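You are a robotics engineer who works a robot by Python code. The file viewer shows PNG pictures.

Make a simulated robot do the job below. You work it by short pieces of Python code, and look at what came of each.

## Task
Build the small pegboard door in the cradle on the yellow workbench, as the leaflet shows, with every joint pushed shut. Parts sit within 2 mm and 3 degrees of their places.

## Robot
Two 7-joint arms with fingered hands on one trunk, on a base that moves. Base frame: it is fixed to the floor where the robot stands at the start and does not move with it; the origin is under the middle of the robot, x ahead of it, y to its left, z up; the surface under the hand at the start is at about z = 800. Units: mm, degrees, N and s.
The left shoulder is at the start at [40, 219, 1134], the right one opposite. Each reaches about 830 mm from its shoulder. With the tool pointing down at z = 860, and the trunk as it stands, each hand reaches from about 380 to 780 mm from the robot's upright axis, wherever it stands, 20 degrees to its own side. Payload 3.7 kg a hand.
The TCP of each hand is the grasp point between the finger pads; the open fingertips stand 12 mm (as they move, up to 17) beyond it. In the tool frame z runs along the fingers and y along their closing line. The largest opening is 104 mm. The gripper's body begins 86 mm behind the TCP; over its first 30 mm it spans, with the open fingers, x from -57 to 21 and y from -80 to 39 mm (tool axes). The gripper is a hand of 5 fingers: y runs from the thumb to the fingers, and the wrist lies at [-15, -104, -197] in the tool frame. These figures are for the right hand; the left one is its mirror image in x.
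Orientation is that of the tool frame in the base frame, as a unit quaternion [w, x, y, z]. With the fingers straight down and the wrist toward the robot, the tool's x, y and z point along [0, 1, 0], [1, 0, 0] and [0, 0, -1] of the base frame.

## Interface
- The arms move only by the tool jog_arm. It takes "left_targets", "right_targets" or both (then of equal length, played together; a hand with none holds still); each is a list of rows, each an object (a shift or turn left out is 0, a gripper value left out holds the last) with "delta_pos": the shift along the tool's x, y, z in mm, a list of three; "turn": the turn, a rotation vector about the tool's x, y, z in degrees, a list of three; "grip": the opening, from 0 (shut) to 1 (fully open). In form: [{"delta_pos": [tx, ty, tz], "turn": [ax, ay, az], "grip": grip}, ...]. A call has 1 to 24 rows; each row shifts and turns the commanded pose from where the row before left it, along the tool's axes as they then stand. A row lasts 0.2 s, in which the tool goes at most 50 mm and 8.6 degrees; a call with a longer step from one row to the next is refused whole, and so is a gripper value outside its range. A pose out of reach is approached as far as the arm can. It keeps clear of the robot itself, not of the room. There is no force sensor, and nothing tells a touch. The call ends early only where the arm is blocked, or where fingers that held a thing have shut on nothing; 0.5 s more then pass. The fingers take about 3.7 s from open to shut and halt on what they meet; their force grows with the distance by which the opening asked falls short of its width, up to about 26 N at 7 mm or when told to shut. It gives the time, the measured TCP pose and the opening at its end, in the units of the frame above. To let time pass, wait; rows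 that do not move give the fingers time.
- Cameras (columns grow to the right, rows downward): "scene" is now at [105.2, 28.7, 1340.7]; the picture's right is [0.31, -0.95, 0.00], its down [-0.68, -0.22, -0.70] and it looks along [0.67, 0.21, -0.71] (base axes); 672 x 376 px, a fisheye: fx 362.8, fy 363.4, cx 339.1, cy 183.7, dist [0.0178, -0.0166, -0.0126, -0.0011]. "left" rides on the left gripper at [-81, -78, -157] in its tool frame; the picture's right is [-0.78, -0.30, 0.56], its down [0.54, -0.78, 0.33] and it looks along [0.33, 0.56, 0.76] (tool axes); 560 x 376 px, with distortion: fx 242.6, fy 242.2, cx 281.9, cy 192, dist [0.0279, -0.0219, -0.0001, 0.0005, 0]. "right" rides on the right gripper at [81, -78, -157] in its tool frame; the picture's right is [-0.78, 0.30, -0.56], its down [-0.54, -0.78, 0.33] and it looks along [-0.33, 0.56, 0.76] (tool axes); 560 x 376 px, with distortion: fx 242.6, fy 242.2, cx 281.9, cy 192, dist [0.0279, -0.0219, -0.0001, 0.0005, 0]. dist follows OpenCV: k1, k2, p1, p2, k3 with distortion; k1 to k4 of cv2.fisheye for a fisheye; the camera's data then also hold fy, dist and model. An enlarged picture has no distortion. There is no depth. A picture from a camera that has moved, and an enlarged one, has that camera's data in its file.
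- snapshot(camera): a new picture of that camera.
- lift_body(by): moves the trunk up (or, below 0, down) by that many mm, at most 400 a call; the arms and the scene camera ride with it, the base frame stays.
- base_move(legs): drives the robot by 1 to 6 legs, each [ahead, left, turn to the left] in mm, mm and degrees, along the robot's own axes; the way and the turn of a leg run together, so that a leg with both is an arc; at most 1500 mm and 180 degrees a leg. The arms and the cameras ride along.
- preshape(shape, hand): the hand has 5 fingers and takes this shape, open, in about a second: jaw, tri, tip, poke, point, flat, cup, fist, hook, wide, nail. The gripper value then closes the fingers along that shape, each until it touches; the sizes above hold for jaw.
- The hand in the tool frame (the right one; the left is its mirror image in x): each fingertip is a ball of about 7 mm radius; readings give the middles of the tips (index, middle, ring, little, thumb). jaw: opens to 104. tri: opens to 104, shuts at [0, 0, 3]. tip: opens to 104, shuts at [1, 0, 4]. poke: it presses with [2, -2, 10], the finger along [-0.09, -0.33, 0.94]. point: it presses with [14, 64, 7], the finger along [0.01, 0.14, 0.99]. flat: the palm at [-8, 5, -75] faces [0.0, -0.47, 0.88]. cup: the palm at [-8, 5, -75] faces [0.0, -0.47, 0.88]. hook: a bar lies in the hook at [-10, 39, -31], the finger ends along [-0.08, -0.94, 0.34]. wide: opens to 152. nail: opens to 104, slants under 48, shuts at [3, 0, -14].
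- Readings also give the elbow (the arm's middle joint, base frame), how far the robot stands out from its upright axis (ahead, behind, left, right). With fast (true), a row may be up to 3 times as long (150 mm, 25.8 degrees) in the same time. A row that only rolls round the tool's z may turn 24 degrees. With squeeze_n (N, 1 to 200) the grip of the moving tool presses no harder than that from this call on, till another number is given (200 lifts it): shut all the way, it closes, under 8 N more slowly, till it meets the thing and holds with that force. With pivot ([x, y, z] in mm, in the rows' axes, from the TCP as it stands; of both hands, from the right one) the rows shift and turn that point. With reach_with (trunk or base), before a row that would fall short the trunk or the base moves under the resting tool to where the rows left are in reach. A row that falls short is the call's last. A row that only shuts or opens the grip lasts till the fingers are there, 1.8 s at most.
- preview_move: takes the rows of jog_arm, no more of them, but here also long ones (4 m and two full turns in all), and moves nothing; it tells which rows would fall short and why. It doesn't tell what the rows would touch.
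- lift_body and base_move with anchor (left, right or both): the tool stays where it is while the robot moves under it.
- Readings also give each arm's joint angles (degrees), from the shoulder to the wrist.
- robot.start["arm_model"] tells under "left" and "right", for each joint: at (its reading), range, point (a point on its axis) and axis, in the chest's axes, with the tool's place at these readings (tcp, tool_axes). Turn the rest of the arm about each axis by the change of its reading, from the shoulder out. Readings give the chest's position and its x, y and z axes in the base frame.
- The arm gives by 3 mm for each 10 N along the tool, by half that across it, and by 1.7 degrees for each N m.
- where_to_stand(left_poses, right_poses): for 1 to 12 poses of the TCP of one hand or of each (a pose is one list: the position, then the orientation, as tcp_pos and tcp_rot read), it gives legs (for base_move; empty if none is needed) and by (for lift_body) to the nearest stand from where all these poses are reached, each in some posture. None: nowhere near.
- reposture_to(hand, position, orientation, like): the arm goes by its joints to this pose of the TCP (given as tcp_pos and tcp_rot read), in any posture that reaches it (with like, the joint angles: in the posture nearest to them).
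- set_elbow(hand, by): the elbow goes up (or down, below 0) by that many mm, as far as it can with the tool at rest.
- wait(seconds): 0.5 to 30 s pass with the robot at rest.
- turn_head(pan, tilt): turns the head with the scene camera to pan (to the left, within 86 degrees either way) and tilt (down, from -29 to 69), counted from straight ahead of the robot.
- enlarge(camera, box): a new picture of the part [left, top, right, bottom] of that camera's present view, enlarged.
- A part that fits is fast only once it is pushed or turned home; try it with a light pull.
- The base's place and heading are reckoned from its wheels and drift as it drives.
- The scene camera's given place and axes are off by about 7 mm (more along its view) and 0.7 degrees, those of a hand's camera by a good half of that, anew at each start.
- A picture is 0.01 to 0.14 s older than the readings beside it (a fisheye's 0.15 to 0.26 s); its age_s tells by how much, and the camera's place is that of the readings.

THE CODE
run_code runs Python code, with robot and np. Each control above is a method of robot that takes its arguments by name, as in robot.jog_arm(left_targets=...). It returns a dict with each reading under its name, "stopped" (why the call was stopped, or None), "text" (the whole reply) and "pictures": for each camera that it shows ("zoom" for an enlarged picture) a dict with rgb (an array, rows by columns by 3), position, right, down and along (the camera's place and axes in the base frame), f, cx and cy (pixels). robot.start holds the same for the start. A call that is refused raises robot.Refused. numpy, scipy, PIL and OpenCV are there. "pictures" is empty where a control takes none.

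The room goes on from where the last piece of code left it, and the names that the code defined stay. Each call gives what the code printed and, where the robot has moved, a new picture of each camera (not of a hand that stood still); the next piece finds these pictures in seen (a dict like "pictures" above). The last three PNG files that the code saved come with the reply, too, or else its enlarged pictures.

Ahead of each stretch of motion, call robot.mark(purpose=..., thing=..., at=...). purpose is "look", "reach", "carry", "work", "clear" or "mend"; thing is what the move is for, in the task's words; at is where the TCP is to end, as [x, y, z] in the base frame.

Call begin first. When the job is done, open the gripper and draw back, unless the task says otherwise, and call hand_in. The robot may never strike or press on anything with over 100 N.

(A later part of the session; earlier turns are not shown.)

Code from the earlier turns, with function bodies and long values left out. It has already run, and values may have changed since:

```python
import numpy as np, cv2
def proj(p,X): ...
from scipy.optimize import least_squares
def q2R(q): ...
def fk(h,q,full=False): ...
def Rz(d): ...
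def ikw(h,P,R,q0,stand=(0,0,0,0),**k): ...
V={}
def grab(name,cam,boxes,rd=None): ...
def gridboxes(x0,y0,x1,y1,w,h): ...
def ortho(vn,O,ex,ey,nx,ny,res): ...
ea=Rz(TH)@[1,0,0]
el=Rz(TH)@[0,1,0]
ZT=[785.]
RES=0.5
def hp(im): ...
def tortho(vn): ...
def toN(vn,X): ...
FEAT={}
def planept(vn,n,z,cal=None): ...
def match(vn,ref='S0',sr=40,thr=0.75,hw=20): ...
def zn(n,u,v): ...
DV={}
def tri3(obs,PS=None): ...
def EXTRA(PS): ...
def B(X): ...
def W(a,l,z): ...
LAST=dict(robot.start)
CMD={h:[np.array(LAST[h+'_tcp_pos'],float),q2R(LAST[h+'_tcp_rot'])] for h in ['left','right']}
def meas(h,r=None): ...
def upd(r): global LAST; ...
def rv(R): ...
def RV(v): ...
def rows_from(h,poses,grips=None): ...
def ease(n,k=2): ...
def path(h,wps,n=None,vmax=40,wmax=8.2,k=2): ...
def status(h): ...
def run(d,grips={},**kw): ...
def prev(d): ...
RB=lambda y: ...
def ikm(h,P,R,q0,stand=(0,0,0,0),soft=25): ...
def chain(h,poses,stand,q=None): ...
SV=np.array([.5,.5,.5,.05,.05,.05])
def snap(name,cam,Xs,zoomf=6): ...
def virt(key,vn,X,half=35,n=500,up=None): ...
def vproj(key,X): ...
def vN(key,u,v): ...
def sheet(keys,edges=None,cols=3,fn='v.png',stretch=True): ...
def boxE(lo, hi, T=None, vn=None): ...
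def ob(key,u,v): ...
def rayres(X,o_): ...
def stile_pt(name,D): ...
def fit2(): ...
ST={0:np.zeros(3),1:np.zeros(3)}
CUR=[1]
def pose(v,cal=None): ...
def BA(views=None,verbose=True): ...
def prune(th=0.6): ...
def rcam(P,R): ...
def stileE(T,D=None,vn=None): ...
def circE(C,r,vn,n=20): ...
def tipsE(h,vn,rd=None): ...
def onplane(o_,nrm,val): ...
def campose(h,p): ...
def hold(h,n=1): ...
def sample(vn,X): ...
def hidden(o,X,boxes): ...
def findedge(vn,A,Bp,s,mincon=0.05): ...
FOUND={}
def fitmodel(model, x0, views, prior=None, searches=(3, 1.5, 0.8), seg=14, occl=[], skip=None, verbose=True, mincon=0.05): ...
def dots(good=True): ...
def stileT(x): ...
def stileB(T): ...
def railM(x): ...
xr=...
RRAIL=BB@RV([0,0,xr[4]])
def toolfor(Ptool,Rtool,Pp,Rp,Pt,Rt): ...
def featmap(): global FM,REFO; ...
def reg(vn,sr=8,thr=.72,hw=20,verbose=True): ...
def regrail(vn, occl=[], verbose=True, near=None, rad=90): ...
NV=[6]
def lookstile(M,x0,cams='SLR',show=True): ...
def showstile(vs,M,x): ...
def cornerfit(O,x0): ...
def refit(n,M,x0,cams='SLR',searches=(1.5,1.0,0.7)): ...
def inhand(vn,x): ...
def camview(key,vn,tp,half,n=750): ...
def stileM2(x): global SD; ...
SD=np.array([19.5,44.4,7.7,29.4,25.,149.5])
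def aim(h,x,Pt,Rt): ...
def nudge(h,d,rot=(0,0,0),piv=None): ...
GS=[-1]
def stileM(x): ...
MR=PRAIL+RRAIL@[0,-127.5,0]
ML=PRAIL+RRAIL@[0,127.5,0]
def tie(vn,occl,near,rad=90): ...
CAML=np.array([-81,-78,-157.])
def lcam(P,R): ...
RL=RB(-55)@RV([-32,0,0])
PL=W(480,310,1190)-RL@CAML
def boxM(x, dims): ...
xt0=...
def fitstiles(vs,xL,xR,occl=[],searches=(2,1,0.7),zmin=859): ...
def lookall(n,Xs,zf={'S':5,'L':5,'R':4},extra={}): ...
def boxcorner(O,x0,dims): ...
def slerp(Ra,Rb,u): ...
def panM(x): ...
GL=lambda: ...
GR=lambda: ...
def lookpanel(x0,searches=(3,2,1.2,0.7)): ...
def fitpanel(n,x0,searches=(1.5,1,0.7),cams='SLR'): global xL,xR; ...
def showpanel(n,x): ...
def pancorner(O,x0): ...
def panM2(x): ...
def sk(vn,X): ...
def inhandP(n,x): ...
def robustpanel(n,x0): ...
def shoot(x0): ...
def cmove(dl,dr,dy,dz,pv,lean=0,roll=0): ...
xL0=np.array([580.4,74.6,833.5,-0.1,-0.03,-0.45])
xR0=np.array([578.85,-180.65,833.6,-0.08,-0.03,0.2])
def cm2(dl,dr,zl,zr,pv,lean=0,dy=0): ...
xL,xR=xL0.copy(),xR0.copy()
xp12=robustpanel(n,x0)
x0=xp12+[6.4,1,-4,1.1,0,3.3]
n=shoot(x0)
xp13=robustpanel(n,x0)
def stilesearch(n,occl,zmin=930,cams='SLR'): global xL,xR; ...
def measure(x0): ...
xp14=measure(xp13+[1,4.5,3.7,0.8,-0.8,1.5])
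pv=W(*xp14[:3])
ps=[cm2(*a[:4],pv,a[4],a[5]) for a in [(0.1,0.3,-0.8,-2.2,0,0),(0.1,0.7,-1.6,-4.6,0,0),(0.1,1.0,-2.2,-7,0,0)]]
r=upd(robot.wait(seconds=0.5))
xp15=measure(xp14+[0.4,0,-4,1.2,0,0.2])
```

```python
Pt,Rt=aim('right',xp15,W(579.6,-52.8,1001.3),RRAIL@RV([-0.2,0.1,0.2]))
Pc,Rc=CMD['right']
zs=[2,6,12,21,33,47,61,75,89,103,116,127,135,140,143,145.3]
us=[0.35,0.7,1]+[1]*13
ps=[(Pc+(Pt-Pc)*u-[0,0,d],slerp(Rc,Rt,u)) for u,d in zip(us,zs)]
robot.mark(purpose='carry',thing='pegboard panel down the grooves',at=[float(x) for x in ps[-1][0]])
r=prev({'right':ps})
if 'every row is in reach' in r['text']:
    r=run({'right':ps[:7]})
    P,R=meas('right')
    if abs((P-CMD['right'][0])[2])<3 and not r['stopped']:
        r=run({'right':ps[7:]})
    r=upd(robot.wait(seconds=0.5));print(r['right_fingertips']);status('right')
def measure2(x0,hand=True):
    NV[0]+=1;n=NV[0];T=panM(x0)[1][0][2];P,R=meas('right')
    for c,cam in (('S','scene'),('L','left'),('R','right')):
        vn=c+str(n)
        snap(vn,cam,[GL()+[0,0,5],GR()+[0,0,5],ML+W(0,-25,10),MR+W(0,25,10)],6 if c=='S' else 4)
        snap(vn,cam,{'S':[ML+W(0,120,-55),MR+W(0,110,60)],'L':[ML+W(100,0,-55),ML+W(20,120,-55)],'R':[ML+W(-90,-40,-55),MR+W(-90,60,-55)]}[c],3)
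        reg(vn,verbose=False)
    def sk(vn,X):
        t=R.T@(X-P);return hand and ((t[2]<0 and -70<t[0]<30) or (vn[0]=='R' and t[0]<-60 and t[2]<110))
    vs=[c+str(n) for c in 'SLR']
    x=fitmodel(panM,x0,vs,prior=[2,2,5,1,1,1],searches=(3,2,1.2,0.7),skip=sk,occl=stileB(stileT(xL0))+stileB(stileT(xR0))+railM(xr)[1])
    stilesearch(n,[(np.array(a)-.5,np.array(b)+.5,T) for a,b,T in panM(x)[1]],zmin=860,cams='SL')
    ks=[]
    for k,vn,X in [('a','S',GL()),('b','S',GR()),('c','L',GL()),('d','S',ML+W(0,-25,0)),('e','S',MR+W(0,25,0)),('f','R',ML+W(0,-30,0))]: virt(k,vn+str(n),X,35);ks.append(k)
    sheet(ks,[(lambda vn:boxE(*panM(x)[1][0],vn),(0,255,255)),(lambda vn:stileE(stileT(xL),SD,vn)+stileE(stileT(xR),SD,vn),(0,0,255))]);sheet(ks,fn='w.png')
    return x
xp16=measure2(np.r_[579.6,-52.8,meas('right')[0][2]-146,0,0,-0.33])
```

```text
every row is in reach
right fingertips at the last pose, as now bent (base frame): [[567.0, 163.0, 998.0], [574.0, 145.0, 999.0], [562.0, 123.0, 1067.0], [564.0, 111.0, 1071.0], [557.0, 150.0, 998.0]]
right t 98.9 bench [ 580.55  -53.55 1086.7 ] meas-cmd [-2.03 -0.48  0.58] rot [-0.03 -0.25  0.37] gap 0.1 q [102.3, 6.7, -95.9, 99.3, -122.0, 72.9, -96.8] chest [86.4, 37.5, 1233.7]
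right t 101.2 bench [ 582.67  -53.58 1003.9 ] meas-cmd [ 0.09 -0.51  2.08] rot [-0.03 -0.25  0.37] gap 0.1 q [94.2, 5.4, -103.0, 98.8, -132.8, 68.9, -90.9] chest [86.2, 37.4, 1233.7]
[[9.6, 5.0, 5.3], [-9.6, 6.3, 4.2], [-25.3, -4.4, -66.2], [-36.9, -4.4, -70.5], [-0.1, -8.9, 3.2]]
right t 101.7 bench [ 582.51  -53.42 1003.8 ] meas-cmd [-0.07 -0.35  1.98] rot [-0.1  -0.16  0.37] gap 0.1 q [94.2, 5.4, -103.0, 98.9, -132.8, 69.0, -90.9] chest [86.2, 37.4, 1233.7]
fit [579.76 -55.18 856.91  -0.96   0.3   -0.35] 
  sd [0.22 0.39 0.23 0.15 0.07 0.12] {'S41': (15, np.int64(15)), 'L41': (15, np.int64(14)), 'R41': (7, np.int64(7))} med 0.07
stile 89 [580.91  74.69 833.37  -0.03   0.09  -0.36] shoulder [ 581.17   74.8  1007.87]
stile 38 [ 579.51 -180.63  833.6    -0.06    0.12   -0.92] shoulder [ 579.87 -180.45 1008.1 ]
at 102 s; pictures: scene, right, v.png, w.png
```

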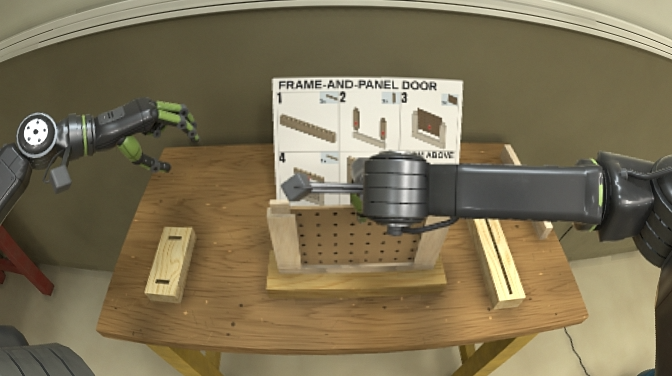

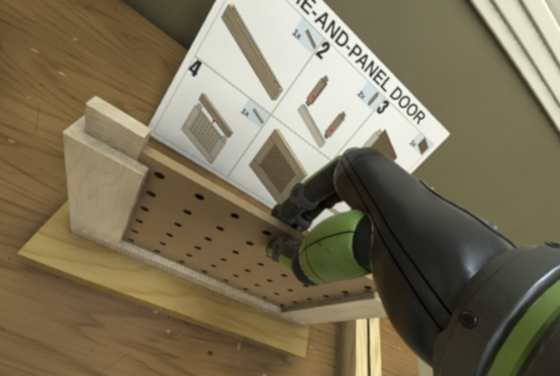

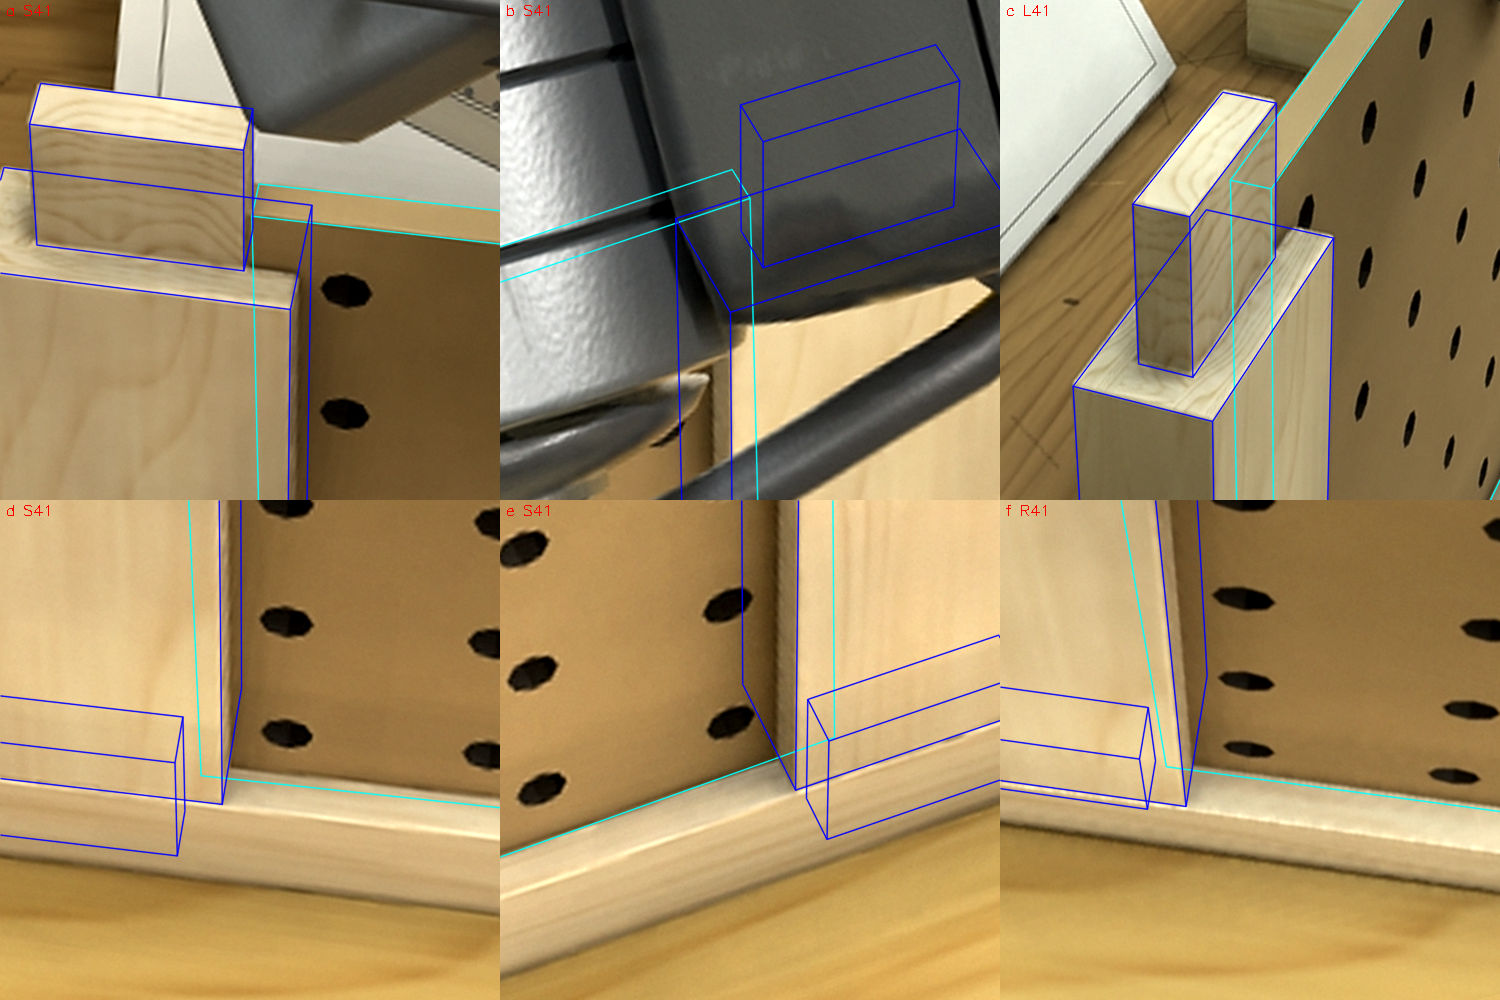

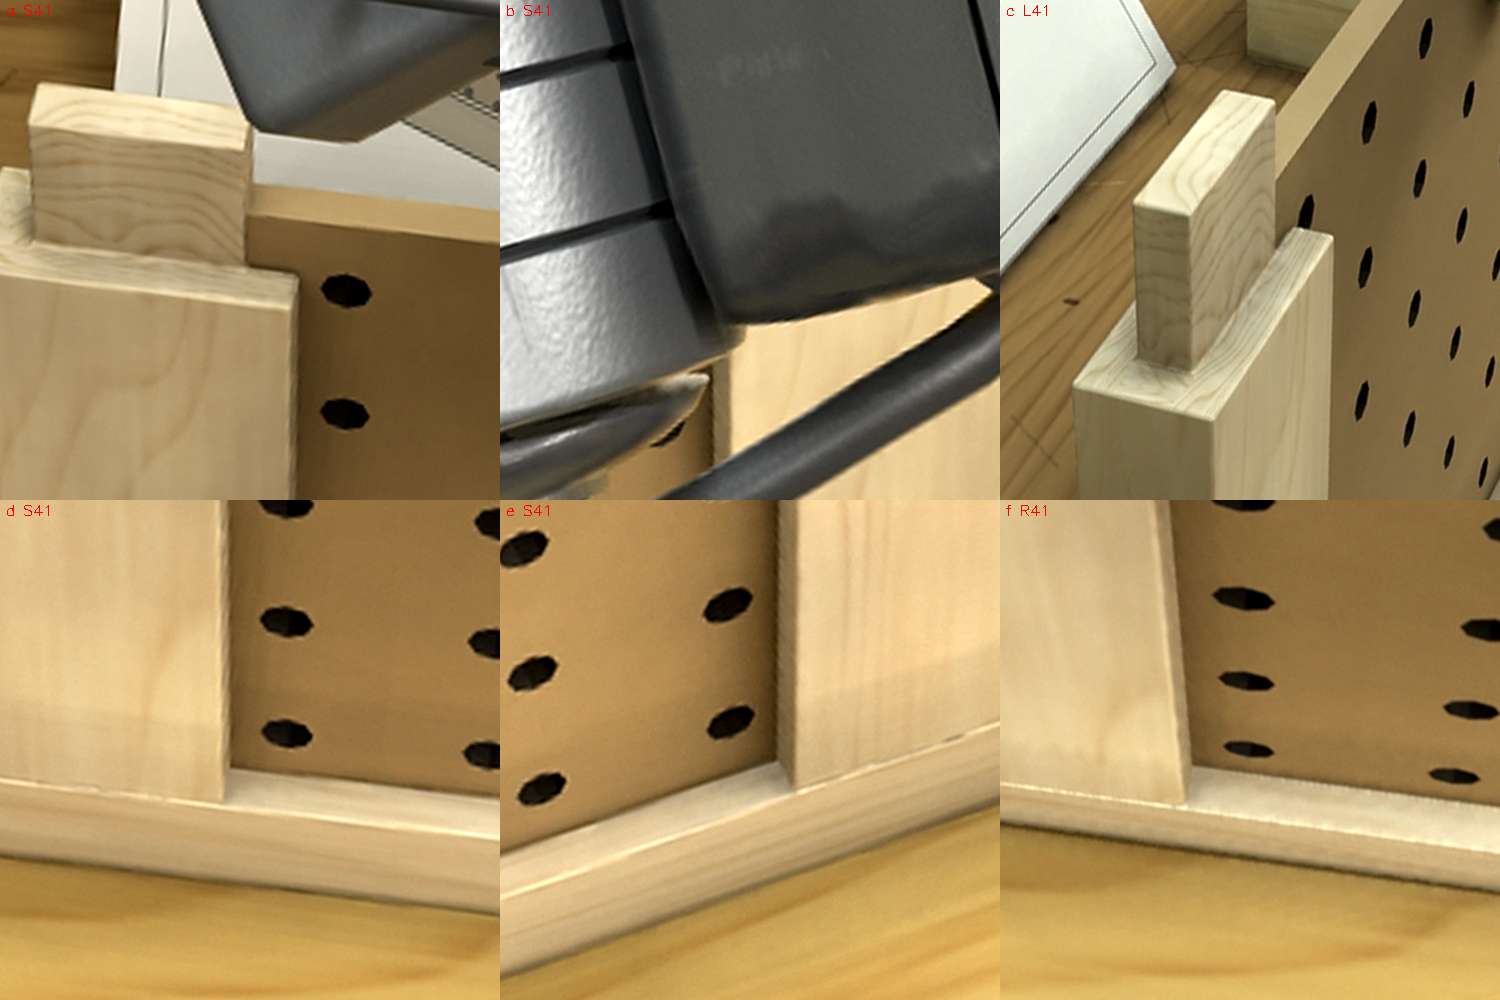

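```python
oc=stileB(stileT(xL))+stileB(stileT(xR))+[(np.array(a)-1,np.array(b)+1,T) for a,b,T in panM(xp16)[1]]
snap('R41','right',[MR+W(0,35,0),MR+W(0,100,0)],6)
for vn in ['S41','R41','L41']:
    regrail(vn,oc,near=MR);regrail(vn,oc,near=ML)
for c in 'SRL': virt(c,c+'41',MR+W(-3,35,0),20)
sheet('SRL')
```

```text
S41 rail seen shifted by [ 0.05 -0.    0.03] 12 0.06
S41 rail seen shifted by [ 0.15 -0.    0.09] 11 0.04
R41 rail seen shifted by [ 0.36 -0.02  0.09] 12 0.03
R41 rail seen shifted by [ 0.24 -0.01  0.07] 11 0.08
L41 rail seen shifted by [ 0.39 -0.03  0.09] 9 0.07
L41 rail seen shifted by [0.47 0.17 0.  ] 13 0.01
at 102 s; pictures: v.png
```

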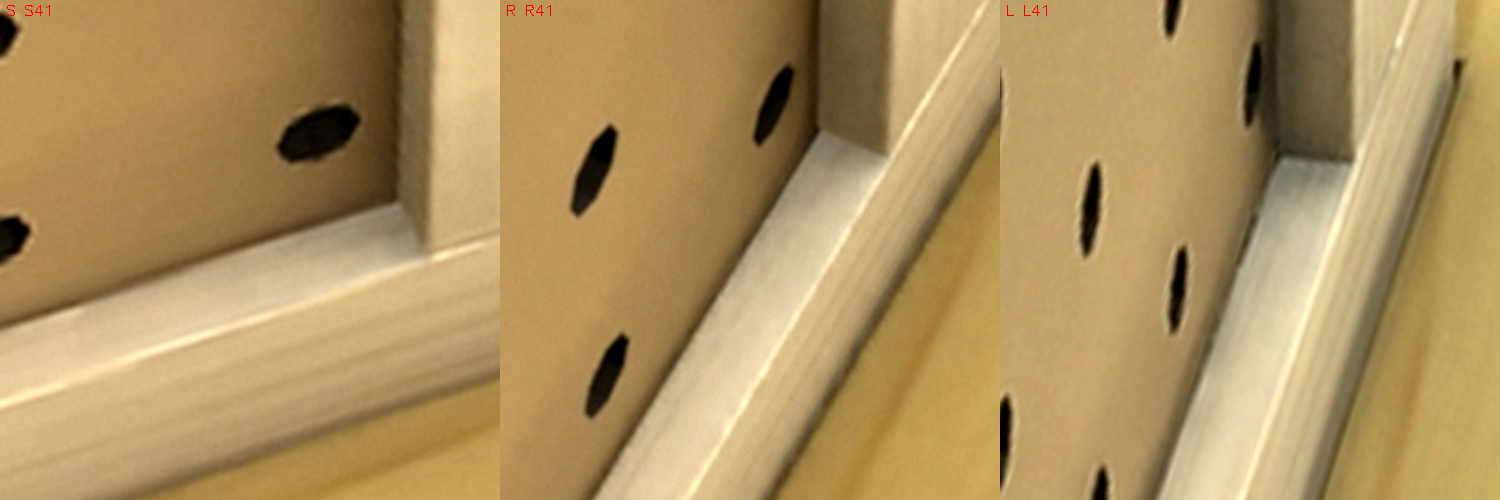

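```python
pv=W(*xp16[:3])+[0,0,100]
ps=[nudge('right',(-0.3*u,0,z),(1.0*u,0.2*u,0),pv) for u,z in [(0.5,1.2),(1,1.2),(1,-1.5),(1,-4),(1,-6),(1,-7.5),(1,-8.5)]]
robot.mark(purpose='work',thing='press the panel home',at=[float(x) for x in ps[-1][0]])
r=run({'right':ps});r=upd(robot.wait(seconds=0.5));print(r['right_fingertips'])
xp17=measure2(np.r_[579.6,-53,meas('right')[0][2]-146.5,-0.1,0,-0.33])
```

```text
right t 103.4 bench [583.06 -53.09 997.4 ] meas-cmd [0.63 0.77 4.06] rot [-0.04 -0.49  0.19] gap 0.1 q [93.3, 6.0, -103.3, 98.8, -133.7, 67.8, -90.4] chest [85.9, 38.6, 1234.4]
[[8.4, 5.4, 4.2], [-9.6, 6.3, 4.2], [-25.3, -4.4, -66.2], [-36.9, -4.4, -70.5], [-0.1, -8.9, 3.2]]
fit [580.15 -52.33 851.26  -0.09   0.4   -0.19] 
  sd [1.5  0.34 0.22 0.14 0.52 0.11] {'S42': (16, np.int64(16)), 'L42': (15, np.int64(14)), 'R42': (7, np.int64(7))} med 0.07
stile 89 [580.9   74.74 833.32  -0.01   0.1   -0.24] shoulder [ 581.2    74.78 1007.82]
stile 54 [ 579.29 -180.31  833.64    0.06    0.3    -0.76] shoulder [ 580.22 -180.5  1008.14]
at 104 s; pictures: scene, right, v.png, w.png
```

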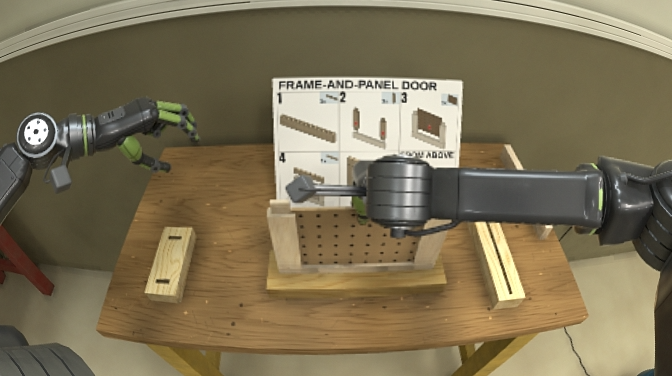

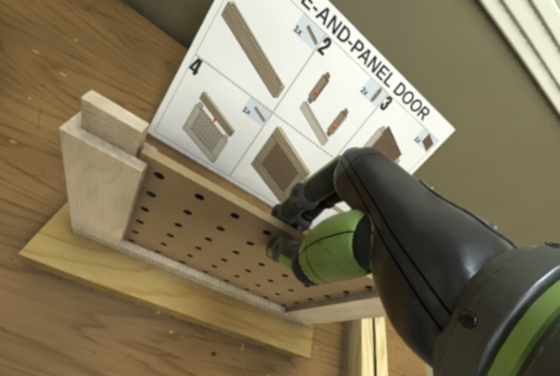

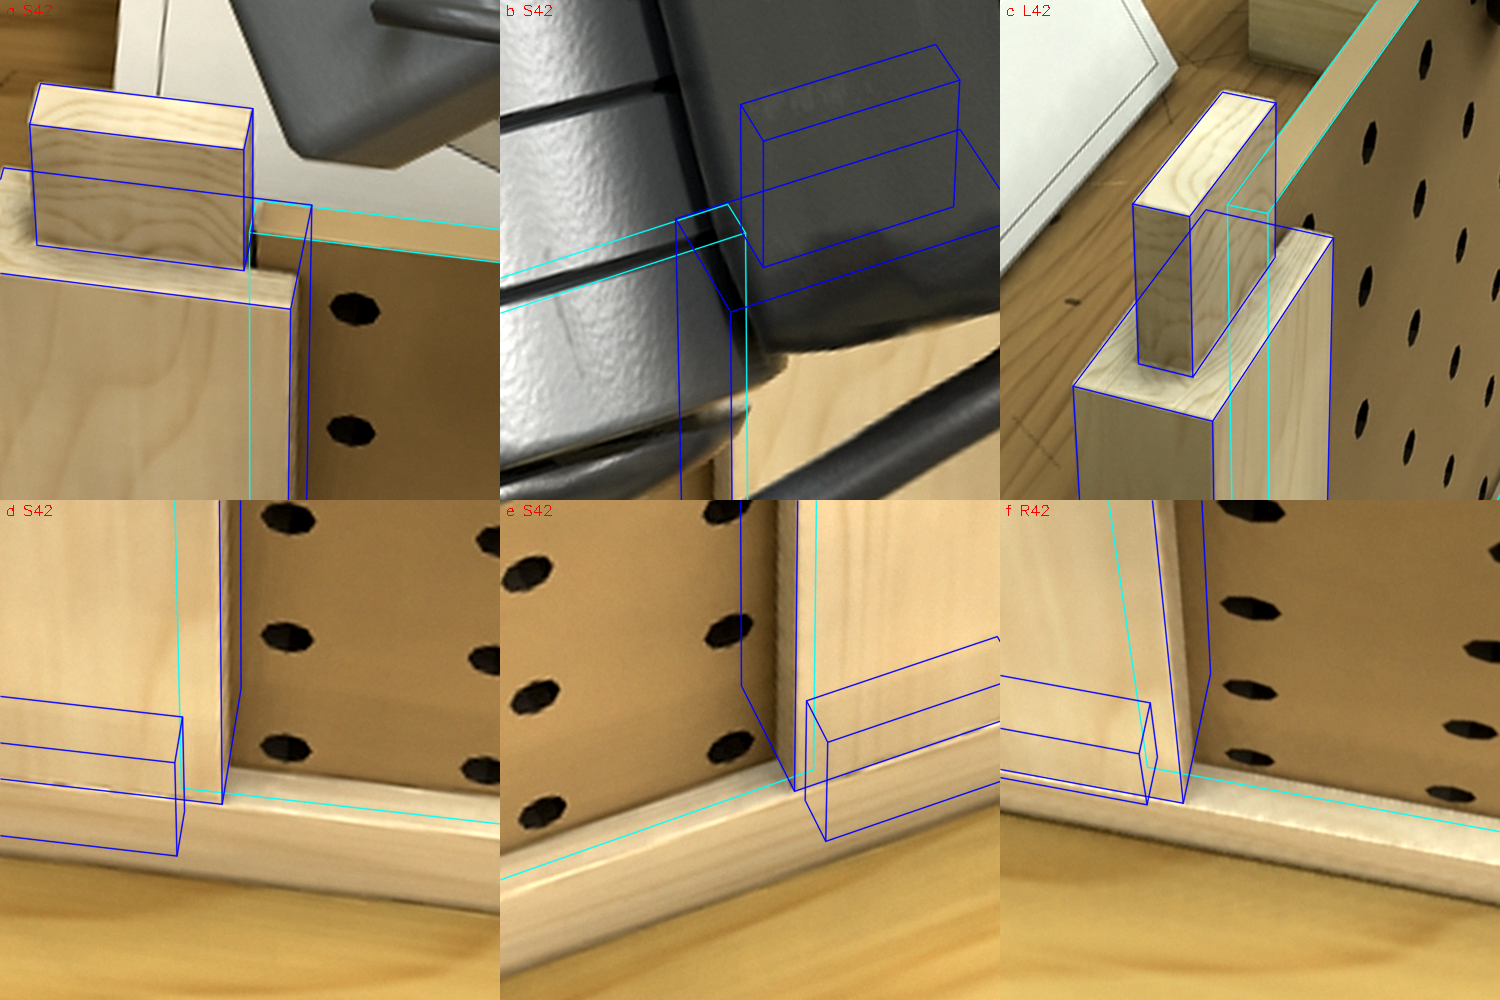

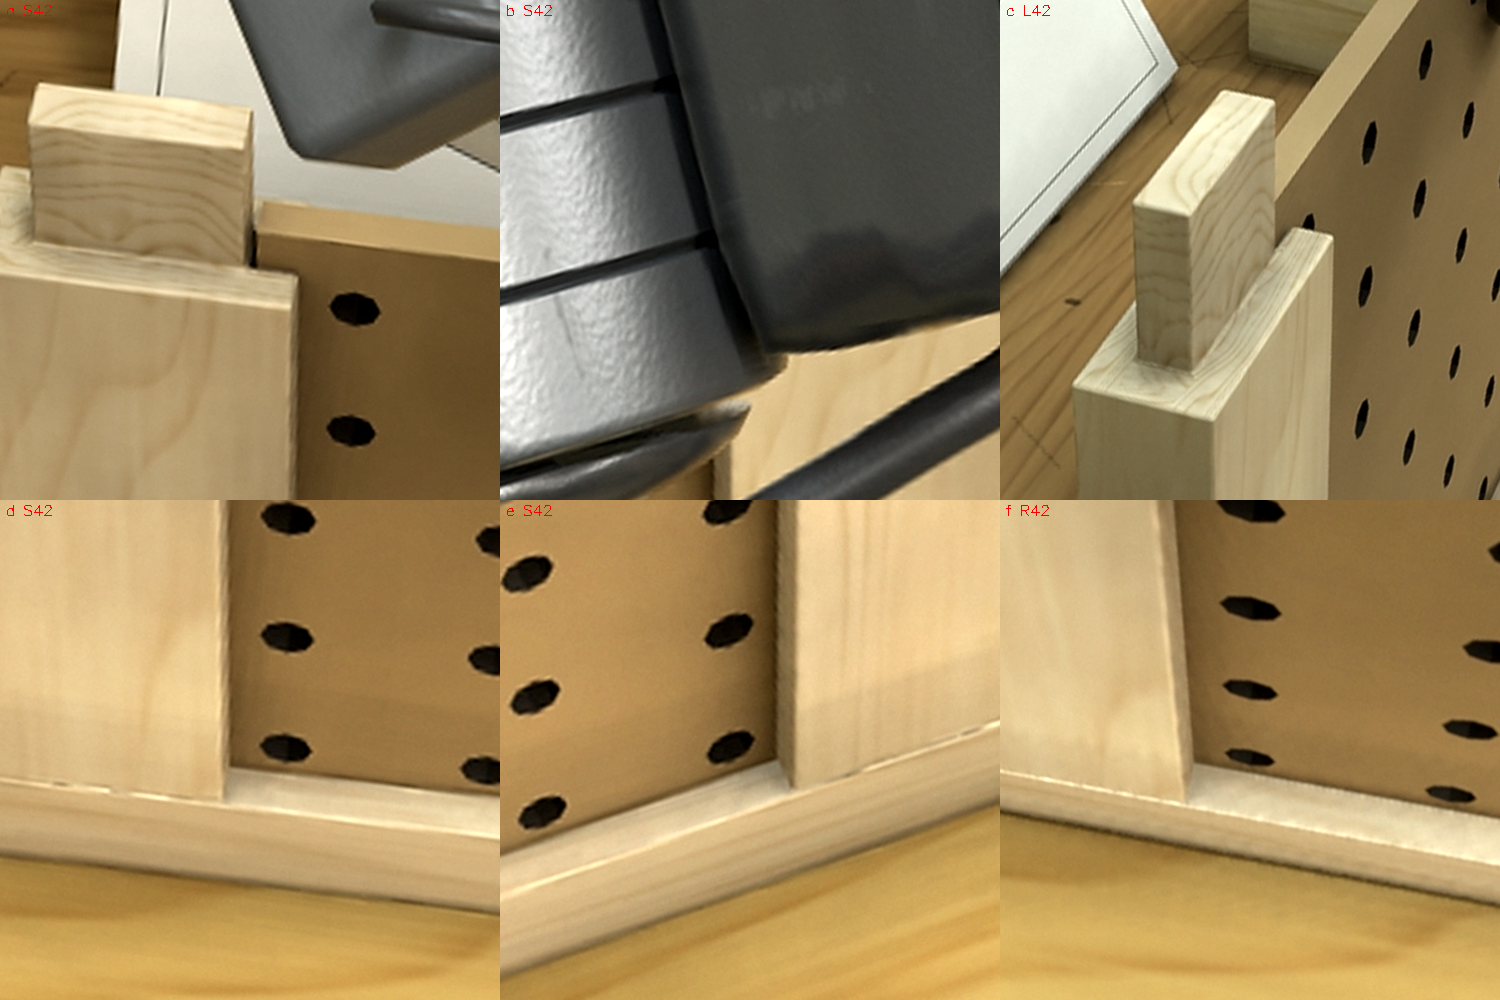

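```python
qR=np.array(LAST['right_joint angles']);qL=np.array(LAST['left_joint angles'])
def segd(p0,p1,q0,q1):
    u=np.linspace(0,1,30)[:,None];return np.linalg.norm((p0+u*(p1-p0))[:,None]-(q0+u*(q1-q0))[None],axis=2).min()
pt=[(W(650,-330,1060),RB(-55)),(W(795,-509,900),RB(-90)),(W(795,-509,834),RB(-90)),(W(720,-430,1060),RB(-75)),(W(600,-250,1100),RB(-30)),(W(580,-53,1065),RB(0))]
pr=[(W(580,-180,1050),RB(-30))]
for a,l,th,up in [(200,-150,20,100),(165,-150,35,100),(150,-200,40,100),(180,-100,30,100),(170,-60,35,100),(170,-220,30,100),(170,-120,25,20)]:
    s=W(a,l,0);st=(s[0],s[1],th,up);c,q=chain('right',pt,st,qR)
    q2,e=ikw('right',*pt[-1],qR,st)
    out=[]
    for qq in (q,q2):
        pts=fk('right',qq,True)[2];pts=(pts+[0,0,1133+up])@Rz(th).T+s
        cam=s+Rz(th+5)@[107,0,1341+up]
        out.append((B(pts[3]).round().tolist(),[round(min(segd(cam,G+[0,0,25],pts[i],pts[j]) for i,j in((1,3),(3,5),(5,6)))) for G in (GL(),GR())]))
    print((a,l,th,up),c,chain('right',pr,st,q)[0],chain('left',[(PL,RL),(W(580,75,1050),RB(0))],st,qL)[0],'\n    ',out)
print(B(np.array(LAST['right_elbow'])),LAST['robot x, y, heading'],LAST['stands out'])
```

```text
(200, -150, 20, 100) [(23, 6), (24, 3), (24, 3), (22, 6), (18, 4), (22, 2)] [(23, 4)] [(12, 5), (2, 4)] 
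     [([538.0, -347.0, 1331.0], [47, 64]), ([547.0, -351.0, 1302.0], [47, 62])]
(165, -150, 35, 100) [(18, 6), (24, 3), (24, 3), (16, 6), (13, 4), (28, 4)] [(17, 4)] [(22, 5), (21, 4)] 
     [([536.0, -329.0, 1384.0], [71, 81]), ([554.0, -339.0, 1348.0], [71, 79])]
(150, -200, 40, 100) [(18, 6), (24, 3), (24, 3), (15, 6), (17, 4), (32, 3)] [(23, 4)] [(23, 5), (31, 4)] 
     [([533.0, -331.0, 1383.0], [69, 96]), ([557.0, -343.0, 1333.0], [69, 93])]
(180, -100, 30, 100) [(19, 6), (24, 3), (25, 3), (18, 6), (9, 4), (21, 4)] [(11, 4)] [(22, 5), (14, 4)] 
     [([535.0, -331.0, 1382.0], [79, 65]), ([550.0, -340.0, 1346.0], [79, 65])]
(170, -60, 35, 100) [(15, 6), (24, 3), (25, 3), (16, 6), (5, 4), (13, 4)] [(5, 4)] [(23, 5), (22, 4)] 
     [([538.0, -332.0, 1377.0], [103, 61]), ([547.0, -339.0, 1353.0], [103, 61])]
(170, -220, 30, 100) [(22, 6), (24, 3), (24, 3), (19, 6), (24, 6), (21, 2)] [(23, 6)] [(22, 5), (19, 4)] 
     [([541.0, -351.0, 1314.0], [53, 82]), ([544.0, -352.0, 1304.0], [53, 81])]
(170, -120, 25, 20) [(21, 6), (24, 3), (24, 3), (18, 6), (23, 4), (33, 2)] [(23, 4)] [(22, 5), (15, 4)] 
     [([479.0, -351.0, 1345.0], [88, 89]), ([521.0, -359.0, 1270.0], [88, 86])]
[ 346.93 -338.93 1250.  ] [84.8, 33.4, -0.2] [528.0, 288.0, 595.0, 288.0]
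at 104 s; pictures: none, as the robot has not moved
```

```python
robot.mark(purpose='clear',thing='pegboard panel',at=[float(x) for x in W(640,-330,1065)])
p1=nudge('right',(-0.6,0,2.6))
r=run({'right':[p1,p1]},{'right':[0.25,0.3]});print(r['right_fingertips'])
ps=path('right',[nudge('right',(0,0,40)),nudge('right',(0,-25,85)),(W(600,-200,1090),RB(-30)),(W(640,-330,1065),RB(-60))],vmax=30,k=2)
r=prev({'right':ps})
if 'every row is in reach' in r['text']:
    r=run({'right':ps},{'right':[min(0.48,0.3+0.03*i) for i in range(len(ps))]})
    xp18=measure2(xp17,hand=False)
```

```text
right t 105.4 bench [581.71 -54.72 995.6 ] meas-cmd [-0.12 -0.87 -0.34] rot [-0.11 -0.4   0.35] gap 31.6 q [93.3, 6.1, -103.3, 99.1, -133.7, 68.0, -90.3] chest [86.9, 38.1, 1233.8]
[[7.9, 22.3, 4.2], [-9.1, 22.9, 3.5], [-24.8, -7.6, -55.2], [-36.7, -8.2, -61.7], [0.2, -23.0, 3.3]]
every row is in reach
right fingertips at the last pose, as now bent (base frame): [[738.0, -96.0, 1062.0], [727.0, -109.0, 1062.0], [694.0, -102.0, 1122.0], [686.0, -110.0, 1128.0], [698.0, -73.0, 1063.0]]
right t 108.9 bench [ 641.14 -329.05 1066.1 ] meas-cmd [1.14 0.95 1.1 ] rot [-0.21 -0.25  0.32] gap 49.5 q [100.3, 16.8, -101.7, 71.4, -115.2, 87.4, -84.8] chest [87.6, 37.4, 1233.9]
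out of view R43 [ 581.11   59.78 1012.82] -7038214 7257798
out of view R43 [ 580.31 -165.5  1013.14] 95 495
out of view R43 [580.39  49.83 868.38] 7449 -6516
out of view R43 [ 578.92 -155.17  868.38] 82 425
out of view R43 [490.39  34.83 803.38] 813 -498
out of view R43 [ 488.92 -120.17  803.38] 100 492
Traceback (most recent call last):
  File "code75", line 21, in measure2
    reg(vn,verbose=False)
    ~~~^^^^^^^^^^^^^^^^^^
  File "code30", line 11, in reg
    im,sc=sample(vn,X0-I[...,None]*RES*el-J[...,None]*RES*ea)
          ~~~~~~^^^^^^^^^^^^^^^^^^^^^^^^^^^^^^^^^^^^^^^^^^^^^
  File "code28", line 4, in sample
    o,R=pose(vn);c=(X-o)@R
        ~~~~^^^^
  File "code18", line 10, in pose
    v=V[vn];c=CAL[v['cam']]+DV.get(vn,np.zeros(6));s=ST[v.setdefault('st',CUR[0])];Q=Rz(s[2]);C=np.array([560,150,0.])
      ~^^^^
KeyError: 'R43'
at 109 s; pictures: scene, right, 981_zoom.png, 982_zoom.png, 983_zoom.png
```

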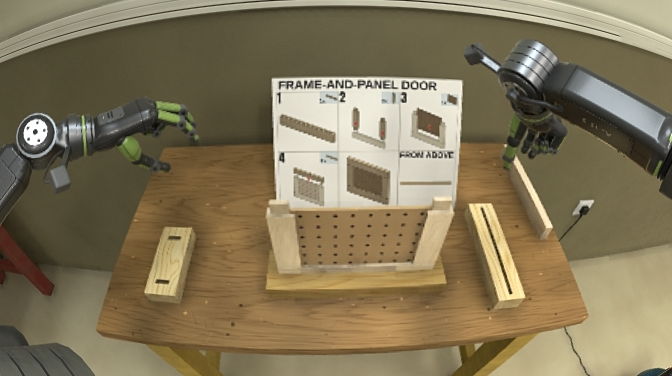

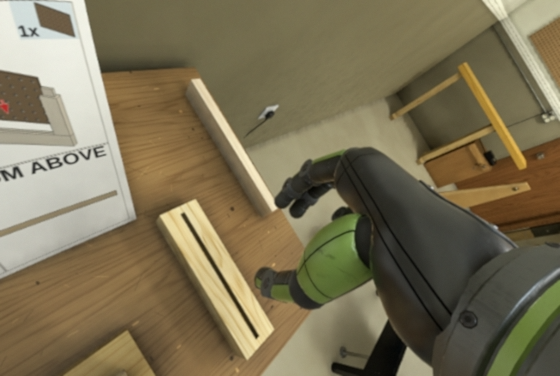

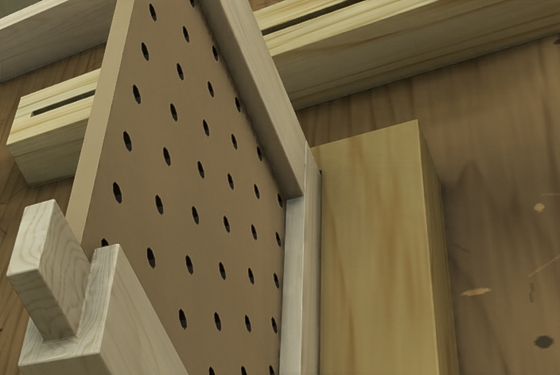

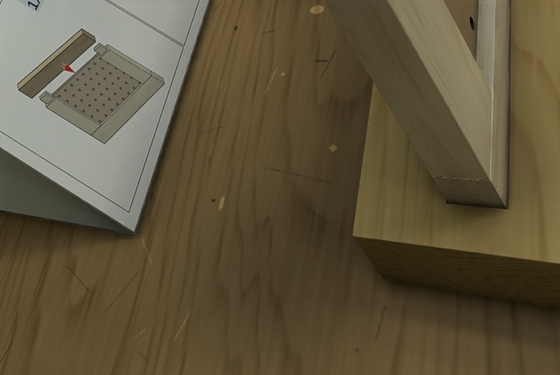

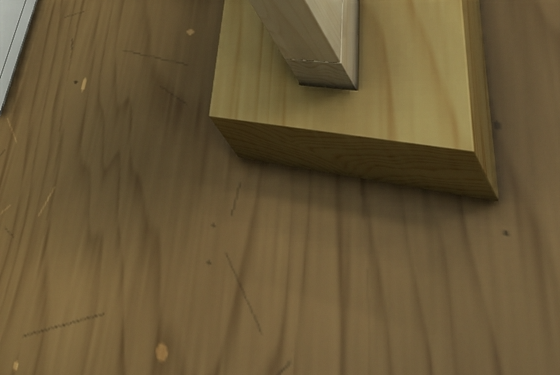

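```python
vs=['S43','L43']
xp18=fitmodel(panM,np.r_[579.8,-53,851.2,0,0,-0.3],vs,prior=[.5,2,5,1,1,1],searches=(3,2,1.2,0.7),occl=stileB(stileT(xL0))+stileB(stileT(xR0))+railM(xr)[1])
stilesearch(43,[(np.array(a)-.5,np.array(b)+.5,T) for a,b,T in panM(xp18)[1]],zmin=860,cams='SL')
d=(W(155,-205,0)[:2]-np.array(LAST['robot x, y, heading'][:2]));th=36
leg=(Rz(-th/2)[:2,:2]@d)/np.sinc(th/360);print(d,leg)
robot.mark(purpose='reach',thing='top rail',at=[float(x) for x in W(795,-509,834)])
r=upd(robot.base_move(legs=[[float(leg[0]),float(leg[1]),th]],anchor='both'));print(r['text'])
print(B(np.r_[r['robot x, y, heading'][:2],0]));status('left');status('right')
```

```text
fit [579.82 -53.13 851.58  -0.27   0.17  -0.36] 
  sd [0.48 0.35 0.2  0.13 0.18 0.1 ] {'S43': (34, np.int64(33)), 'L43': (29, np.int64(29))} med 0.02
stile 89 [580.84  74.76 833.4    0.     0.05  -0.29] shoulder [ 580.98   74.76 1007.9 ]
stile 76 [ 579.4  -180.31  833.73   -0.07    0.04   -0.87] shoulder [ 579.52 -180.08 1008.23]
[ 131.57 -172.08] [  73.16 -207.72]
time_s: 111.4
left_tcp_pos: [513.8, 438.7, 1097.3]
left_tcp_rot: [0.246, 0.852, 0.445, 0.127]
left_finger_gap: 50.2
left_shape: tri
left_fingertips: [[-9.3, 32.9, 4.4], [8.7, 32.9, 3.2], [25.1, -6.9, -54.5], [36.4, -7.9, -61.8], [0.7, -33.7, 2.9]]
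left_joint angles: [125.6, 86.8, -131.9, 93.1, 157.9, -43.1, -76.8]
left_elbow: [74.8, 503.3, 1246.0]
right_tcp_pos: [715.5, -87.2, 1065.7]
right_tcp_rot: [0.0, 0.905, 0.426, 0.004]
right_finger_gap: 49.5
right_shape: tri
right_fingertips: [[8.5, 31.9, 4.0], [-8.3, 31.7, 3.4], [-24.8, -7.6, -55.2], [-36.7, -8.2, -61.7], [-0.4, -32.7, 3.1]]
right_joint angles: [102.3, 28.2, -102.3, 89.2, -113.9, 97.4, -68.6]
right_elbow: [509.5, -306.1, 1289.5]
trunk travel left (down, up): [-472.0, 0.0]
robot x, y, heading: [116.0, -35.4, 12.7]
stands out: [618.0, 287.0, 597.0, 421.0]
chest position: [122.3, -33.4, 1233.5]
chest axes: [[0.9753, 0.221, -0.0026], [-0.221, 0.9753, -0.0015], [0.0022, 0.0021, 1.0]]
head pan, tilt: [17.8, 45.5]
cut short: leg 1
[ 96.58 -73.36   0.  ]
left t 111.4 bench [ 633.88  233.75 1097.3 ] meas-cmd [ 1.87 -0.37 -0.89] rot [-0.19  0.04 -0.14] gap 50.2 q [125.6, 86.8, -131.9, 93.1, 157.9, -43.1, -76.8] chest [122.3, -33.4, 1233.5]
right t 111.4 bench [ 641.09 -329.46 1065.7 ] meas-cmd [1.09 0.54 0.7 ] rot [ 0.04 -0.46  0.16] gap 49.5 q [102.3, 28.2, -102.3, 89.2, -113.9, 97.4, -68.6] chest [122.3, -33.4, 1233.5]
at 111 s; pictures: scene
```

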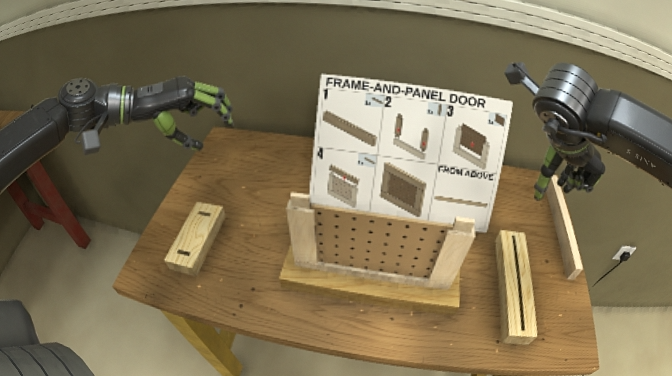

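```python
x_,y_,h_=LAST['robot x, y, heading'];th=36-h_
d=W(155,-205,0)[:2]-[x_,y_];leg=(Rz(-h_-th/2)[:2,:2]@d)/np.sinc(th/360);print(leg)
r=upd(robot.base_move(legs=[[float(leg[0]),float(leg[1]),float(th)]],anchor='right'));print(r['text'])
print(B(np.r_[r['robot x, y, heading'][:2],0]));status('left');status('right')
r=upd(robot.turn_head(pan=-18,tilt=50))
```

```text
[  49.2  -136.42]
time_s: 115.5
left_tcp_pos: [398.3, 450.1, 1097.6]
left_tcp_rot: [0.216, 0.747, 0.604, 0.175]
left_finger_gap: 50.2
left_shape: tri
left_fingertips: [[-9.3, 32.9, 4.4], [8.7, 32.9, 3.2], [25.1, -6.9, -54.5], [36.4, -7.9, -61.8], [0.7, -33.7, 2.9]]
left_joint angles: [125.5, 86.7, -131.9, 93.0, 158.1, -43.1, -77.0]
left_elbow: [-26.9, 340.3, 1243.1]
right_tcp_pos: [715.4, -92.0, 1066.6]
right_tcp_rot: [-0.001, 0.907, 0.421, 0.006]
right_finger_gap: 49.5
right_shape: tri
right_fingertips: [[8.5, 31.9, 4.0], [-8.3, 31.7, 3.4], [-24.8, -7.6, -55.2], [-36.7, -8.2, -61.7], [-0.4, -32.7, 3.1]]
right_joint angles: [103.6, 44.1, -100.3, 117.3, -103.2, 115.6, -36.1]
right_elbow: [689.9, -326.4, 1288.6]
trunk travel left (down, up): [-472.0, 0.0]
robot x, y, heading: [223.0, -141.4, 35.6]
stands out: [531.0, 287.0, 597.0, 491.0]
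chest position: [221.6, -136.3, 1234.0]
chest axes: [[0.8133, 0.5818, -0.0018], [-0.5818, 0.8133, -0.0014], [0.0007, 0.0022, 1.0]]
head pan, tilt: [17.8, 45.5]
[ 160.28 -209.84    0.  ]
left t 115.5 bench [ 529.47  284.42 1097.6 ] meas-cmd [-102.54   50.3    -0.59] rot [-0.17 -0.22 22.67] gap 50.2 q [125.5, 86.7, -131.9, 93.0, 158.1, -43.1, -77.0] chest [221.6, -136.3, 1234.0]
right t 115.5 bench [ 639.34 -333.93 1066.6 ] meas-cmd [-0.66 -3.93  1.6 ] rot [ 0.17 -0.68 -0.45] gap 49.5 q [103.6, 44.1, -100.3, 117.3, -103.2, 115.6, -36.1] chest [221.6, -136.3, 1234.0]
at 117 s; pictures: scene, right, left
```

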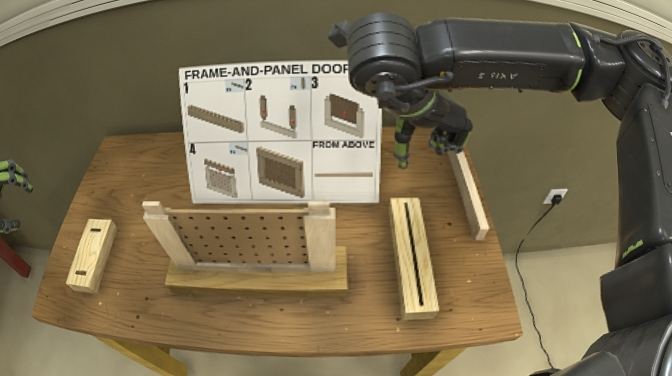

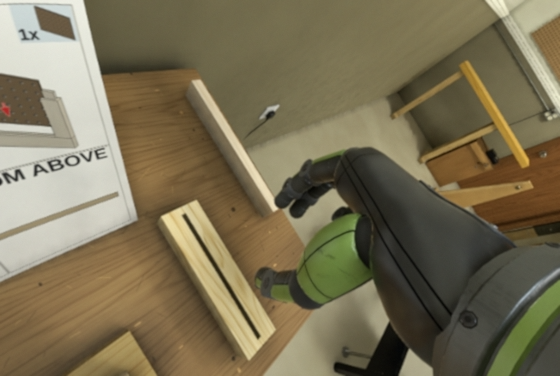

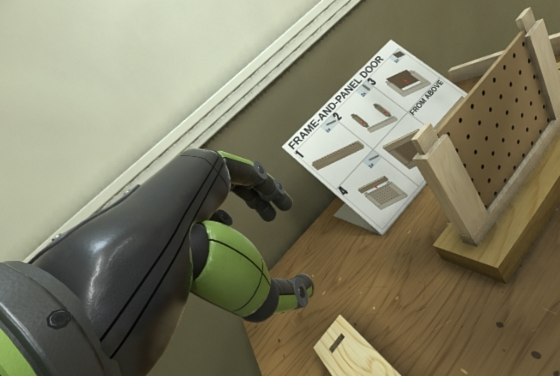

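```python
for v in V.values(): v.setdefault('st',1)
ST[2]=np.zeros(3);CUR[0]=2
grab('S44','scene',gridboxes(60,150,520,350,135,135),dict(LAST))
grab('L44','left',gridboxes(290,0,560,376,160,108),dict(LAST))
grab('R44','right',gridboxes(0,60,320,376,160,108),dict(LAST))
def getm(vn,sr,thr=.72,hw=20):
    g0,m0,O=REFO;J,I=np.mgrid[-(hw+sr)-14:hw+sr+15,-(hw+sr)-14:hw+sr+15];XS=[];NS=[]
    for i,X in FM.items():
        X0=planept('S0',FEAT[i]['S0'],ZT[0]);im,sc=sample(vn,X0-I[...,None]*RES*el-J[...,None]*RES*ea)
        if im is None: continue
        T=cv2.getRectSubPix(g0,(2*hw+1,)*2,(float(-(X0-O)@el/RES),float(-(X0-O)@ea/RES)))
        r=cv2.matchTemplate(hp(im.astype(np.uint8))[14:-14,14:-14],T,cv2.TM_CCOEFF_NORMED);_,mx,_,(a,b)=cv2.minMaxLoc(r)
        if mx<thr or a in(0,2*sr) or b in(0,2*sr): continue
        da=0.5*(r[b,a-1]-r[b,a+1])/(r[b,a-1]-2*r[b,a]+r[b,a+1]);db=0.5*(r[b-1,a]-r[b+1,a])/(r[b-1,a]-2*r[b,a]+r[b+1,a])
        XS.append(X);NS.append(toN(vn,X0-el*(a-sr+da)*RES-ea*(b-sr+db)*RES)[0])
    return np.array(XS).reshape(-1,3),np.array(NS).reshape(-1,2)
vs=['S44','L44','R44']
for sr in (28,6):
    M={vn:getm(vn,sr) for vn in vs};print({k:len(m[0]) for k,m in M.items()})
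    def f(x):
        ST[2]=x[:3].copy();r=[]
        for i,vn in enumerate(vs):
            DV[vn]=x[3+6*i:9+6*i].copy();X,N=M[vn]
            e=((toN(vn,X)-N)*np.linalg.norm(X-pose(vn)[0],axis=1)[:,None]).ravel()/0.15
            r+=[e/np.sqrt(1+(e/2)**2)**0.7,DV[vn]/SV]
        return np.concatenate(r)
    s=least_squares(f,np.r_[ST[2],np.zeros(18)]);f(s.x);print(ST[2],[DV[v] for v in vs],np.median(abs(s.fun))*.15)
def meas(h,r=None):
    r=r or LAST;s=ST[CUR[0]];Q=Rz(s[2]);C=np.array([560,150,0.])
    return Q@(np.array(r[h+'_tcp_pos'],float)-C)+C+[s[0],s[1],0],Q@q2R(r[h+'_tcp_rot'])
for h in CMD: CMD[h]=list(meas(h));status(h)
xt0=fitmodel(lambda x:boxM(x,x[6:9]),xt0,['S44','R44','R23','S23'],prior=[5,5,5,1,1,2,.3,.3,3],searches=(2,1,0.7))
TR=W(xt0[0],xt0[1]-2,880);RTR=RB(-90+xt0[5])
psR=path('right',[(W(760,-480,990),RB(-85)),(TR,RTR)],vmax=30,k=2)
RL2=RB(-50)@RV([-32,0,0]);PL2=W(485,290,1170)-RL2@CAML
print(B(PL2),proj(lcam(PL2,RL2),[ML+[0,0,150],ML+[0,0,240],MR+[0,0,150],MR+[0,0,240],ML,MR]).round().tolist())
psL=path('left',[(PL2,RL2)],n=len(psR));print(len(psR))
r=prev({'left':psL,'right':psR})
```

```text
{'S44': 121, 'L44': 49, 'R44': 12}
[-3.42  3.56  0.48] [array([-0.3 ,  0.25,  0.  ,  0.02, -0.02, -0.09]), array([-0.12, -1.52,  1.21, -0.04,  0.02, -0.01]), array([ 0.51,  1.07, -1.24, -0.09,  0.01, -0.04])] 0.1055375820978139
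{'S44': 125, 'L44': 59, 'R44': 16}
[-3.32  3.52  0.48] [array([-0.15,  0.16,  0.01,  0.01, -0.04, -0.09]), array([-0.19, -1.29,  1.25, -0.03,  0.03, -0.01]), array([ 0.61,  1.12, -1.23, -0.09, -0.01, -0.05])] 0.09141321643366274
left t 116.9 bench [ 525.08  288.23 1097.5 ] meas-cmd [0. 0. 0.] rot [0. 0. 0.] gap 50.2 q [125.5, 86.6, -131.9, 93.0, 158.1, -43.1, -77.0] chest [221.9, -136.4, 1234.0]
right t 116.9 bench [ 640.17 -329.08 1066.4 ] meas-cmd [0. 0. 0.] rot [0. 0. 0.] gap 49.5 q [103.6, 44.1, -100.3, 117.3, -103.2, 115.6, -36.1] chest [221.9, -136.4, 1234.0]
fit [ 795.01 -508.8   846.58   -0.15   -0.02    0.11  299.44   20.11   44.54] 
  sd [0.12 0.12 0.16 0.16 0.06 0.04 0.22 0.05 0.18] {'S44': (58, np.int64(58)), 'R44': (68, np.int64(66)), 'R23': (69, np.int64(69)), 'S23': (66, np.int64(64))} med 0.09
[ 643.05  227.66 1078.19] [[453.0, 158.0], [411.0, 77.0], [492.0, 42.0], [468.0, -20.0], [502.0, 254.0], [522.0, 125.0]]
13
every row is in reach
left fingertips at the last pose, as now bent (base frame): [[552.0, 410.0, 1093.0], [562.0, 425.0, 1093.0], [513.0, 472.0, 1122.0], [515.0, 483.0, 1127.0], [507.0, 446.0, 1058.0]]
right fingertips at the last pose, as now bent (base frame): [[941.0, -238.0, 875.0], [926.0, -244.0, 875.0], [896.0, -213.0, 936.0], [886.0, -216.0, 942.0], [911.0, -180.0, 877.0]]
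at 117 s; pictures: scene, 1017_zoom.png, 1018_zoom.png, 1019_zoom.png
```

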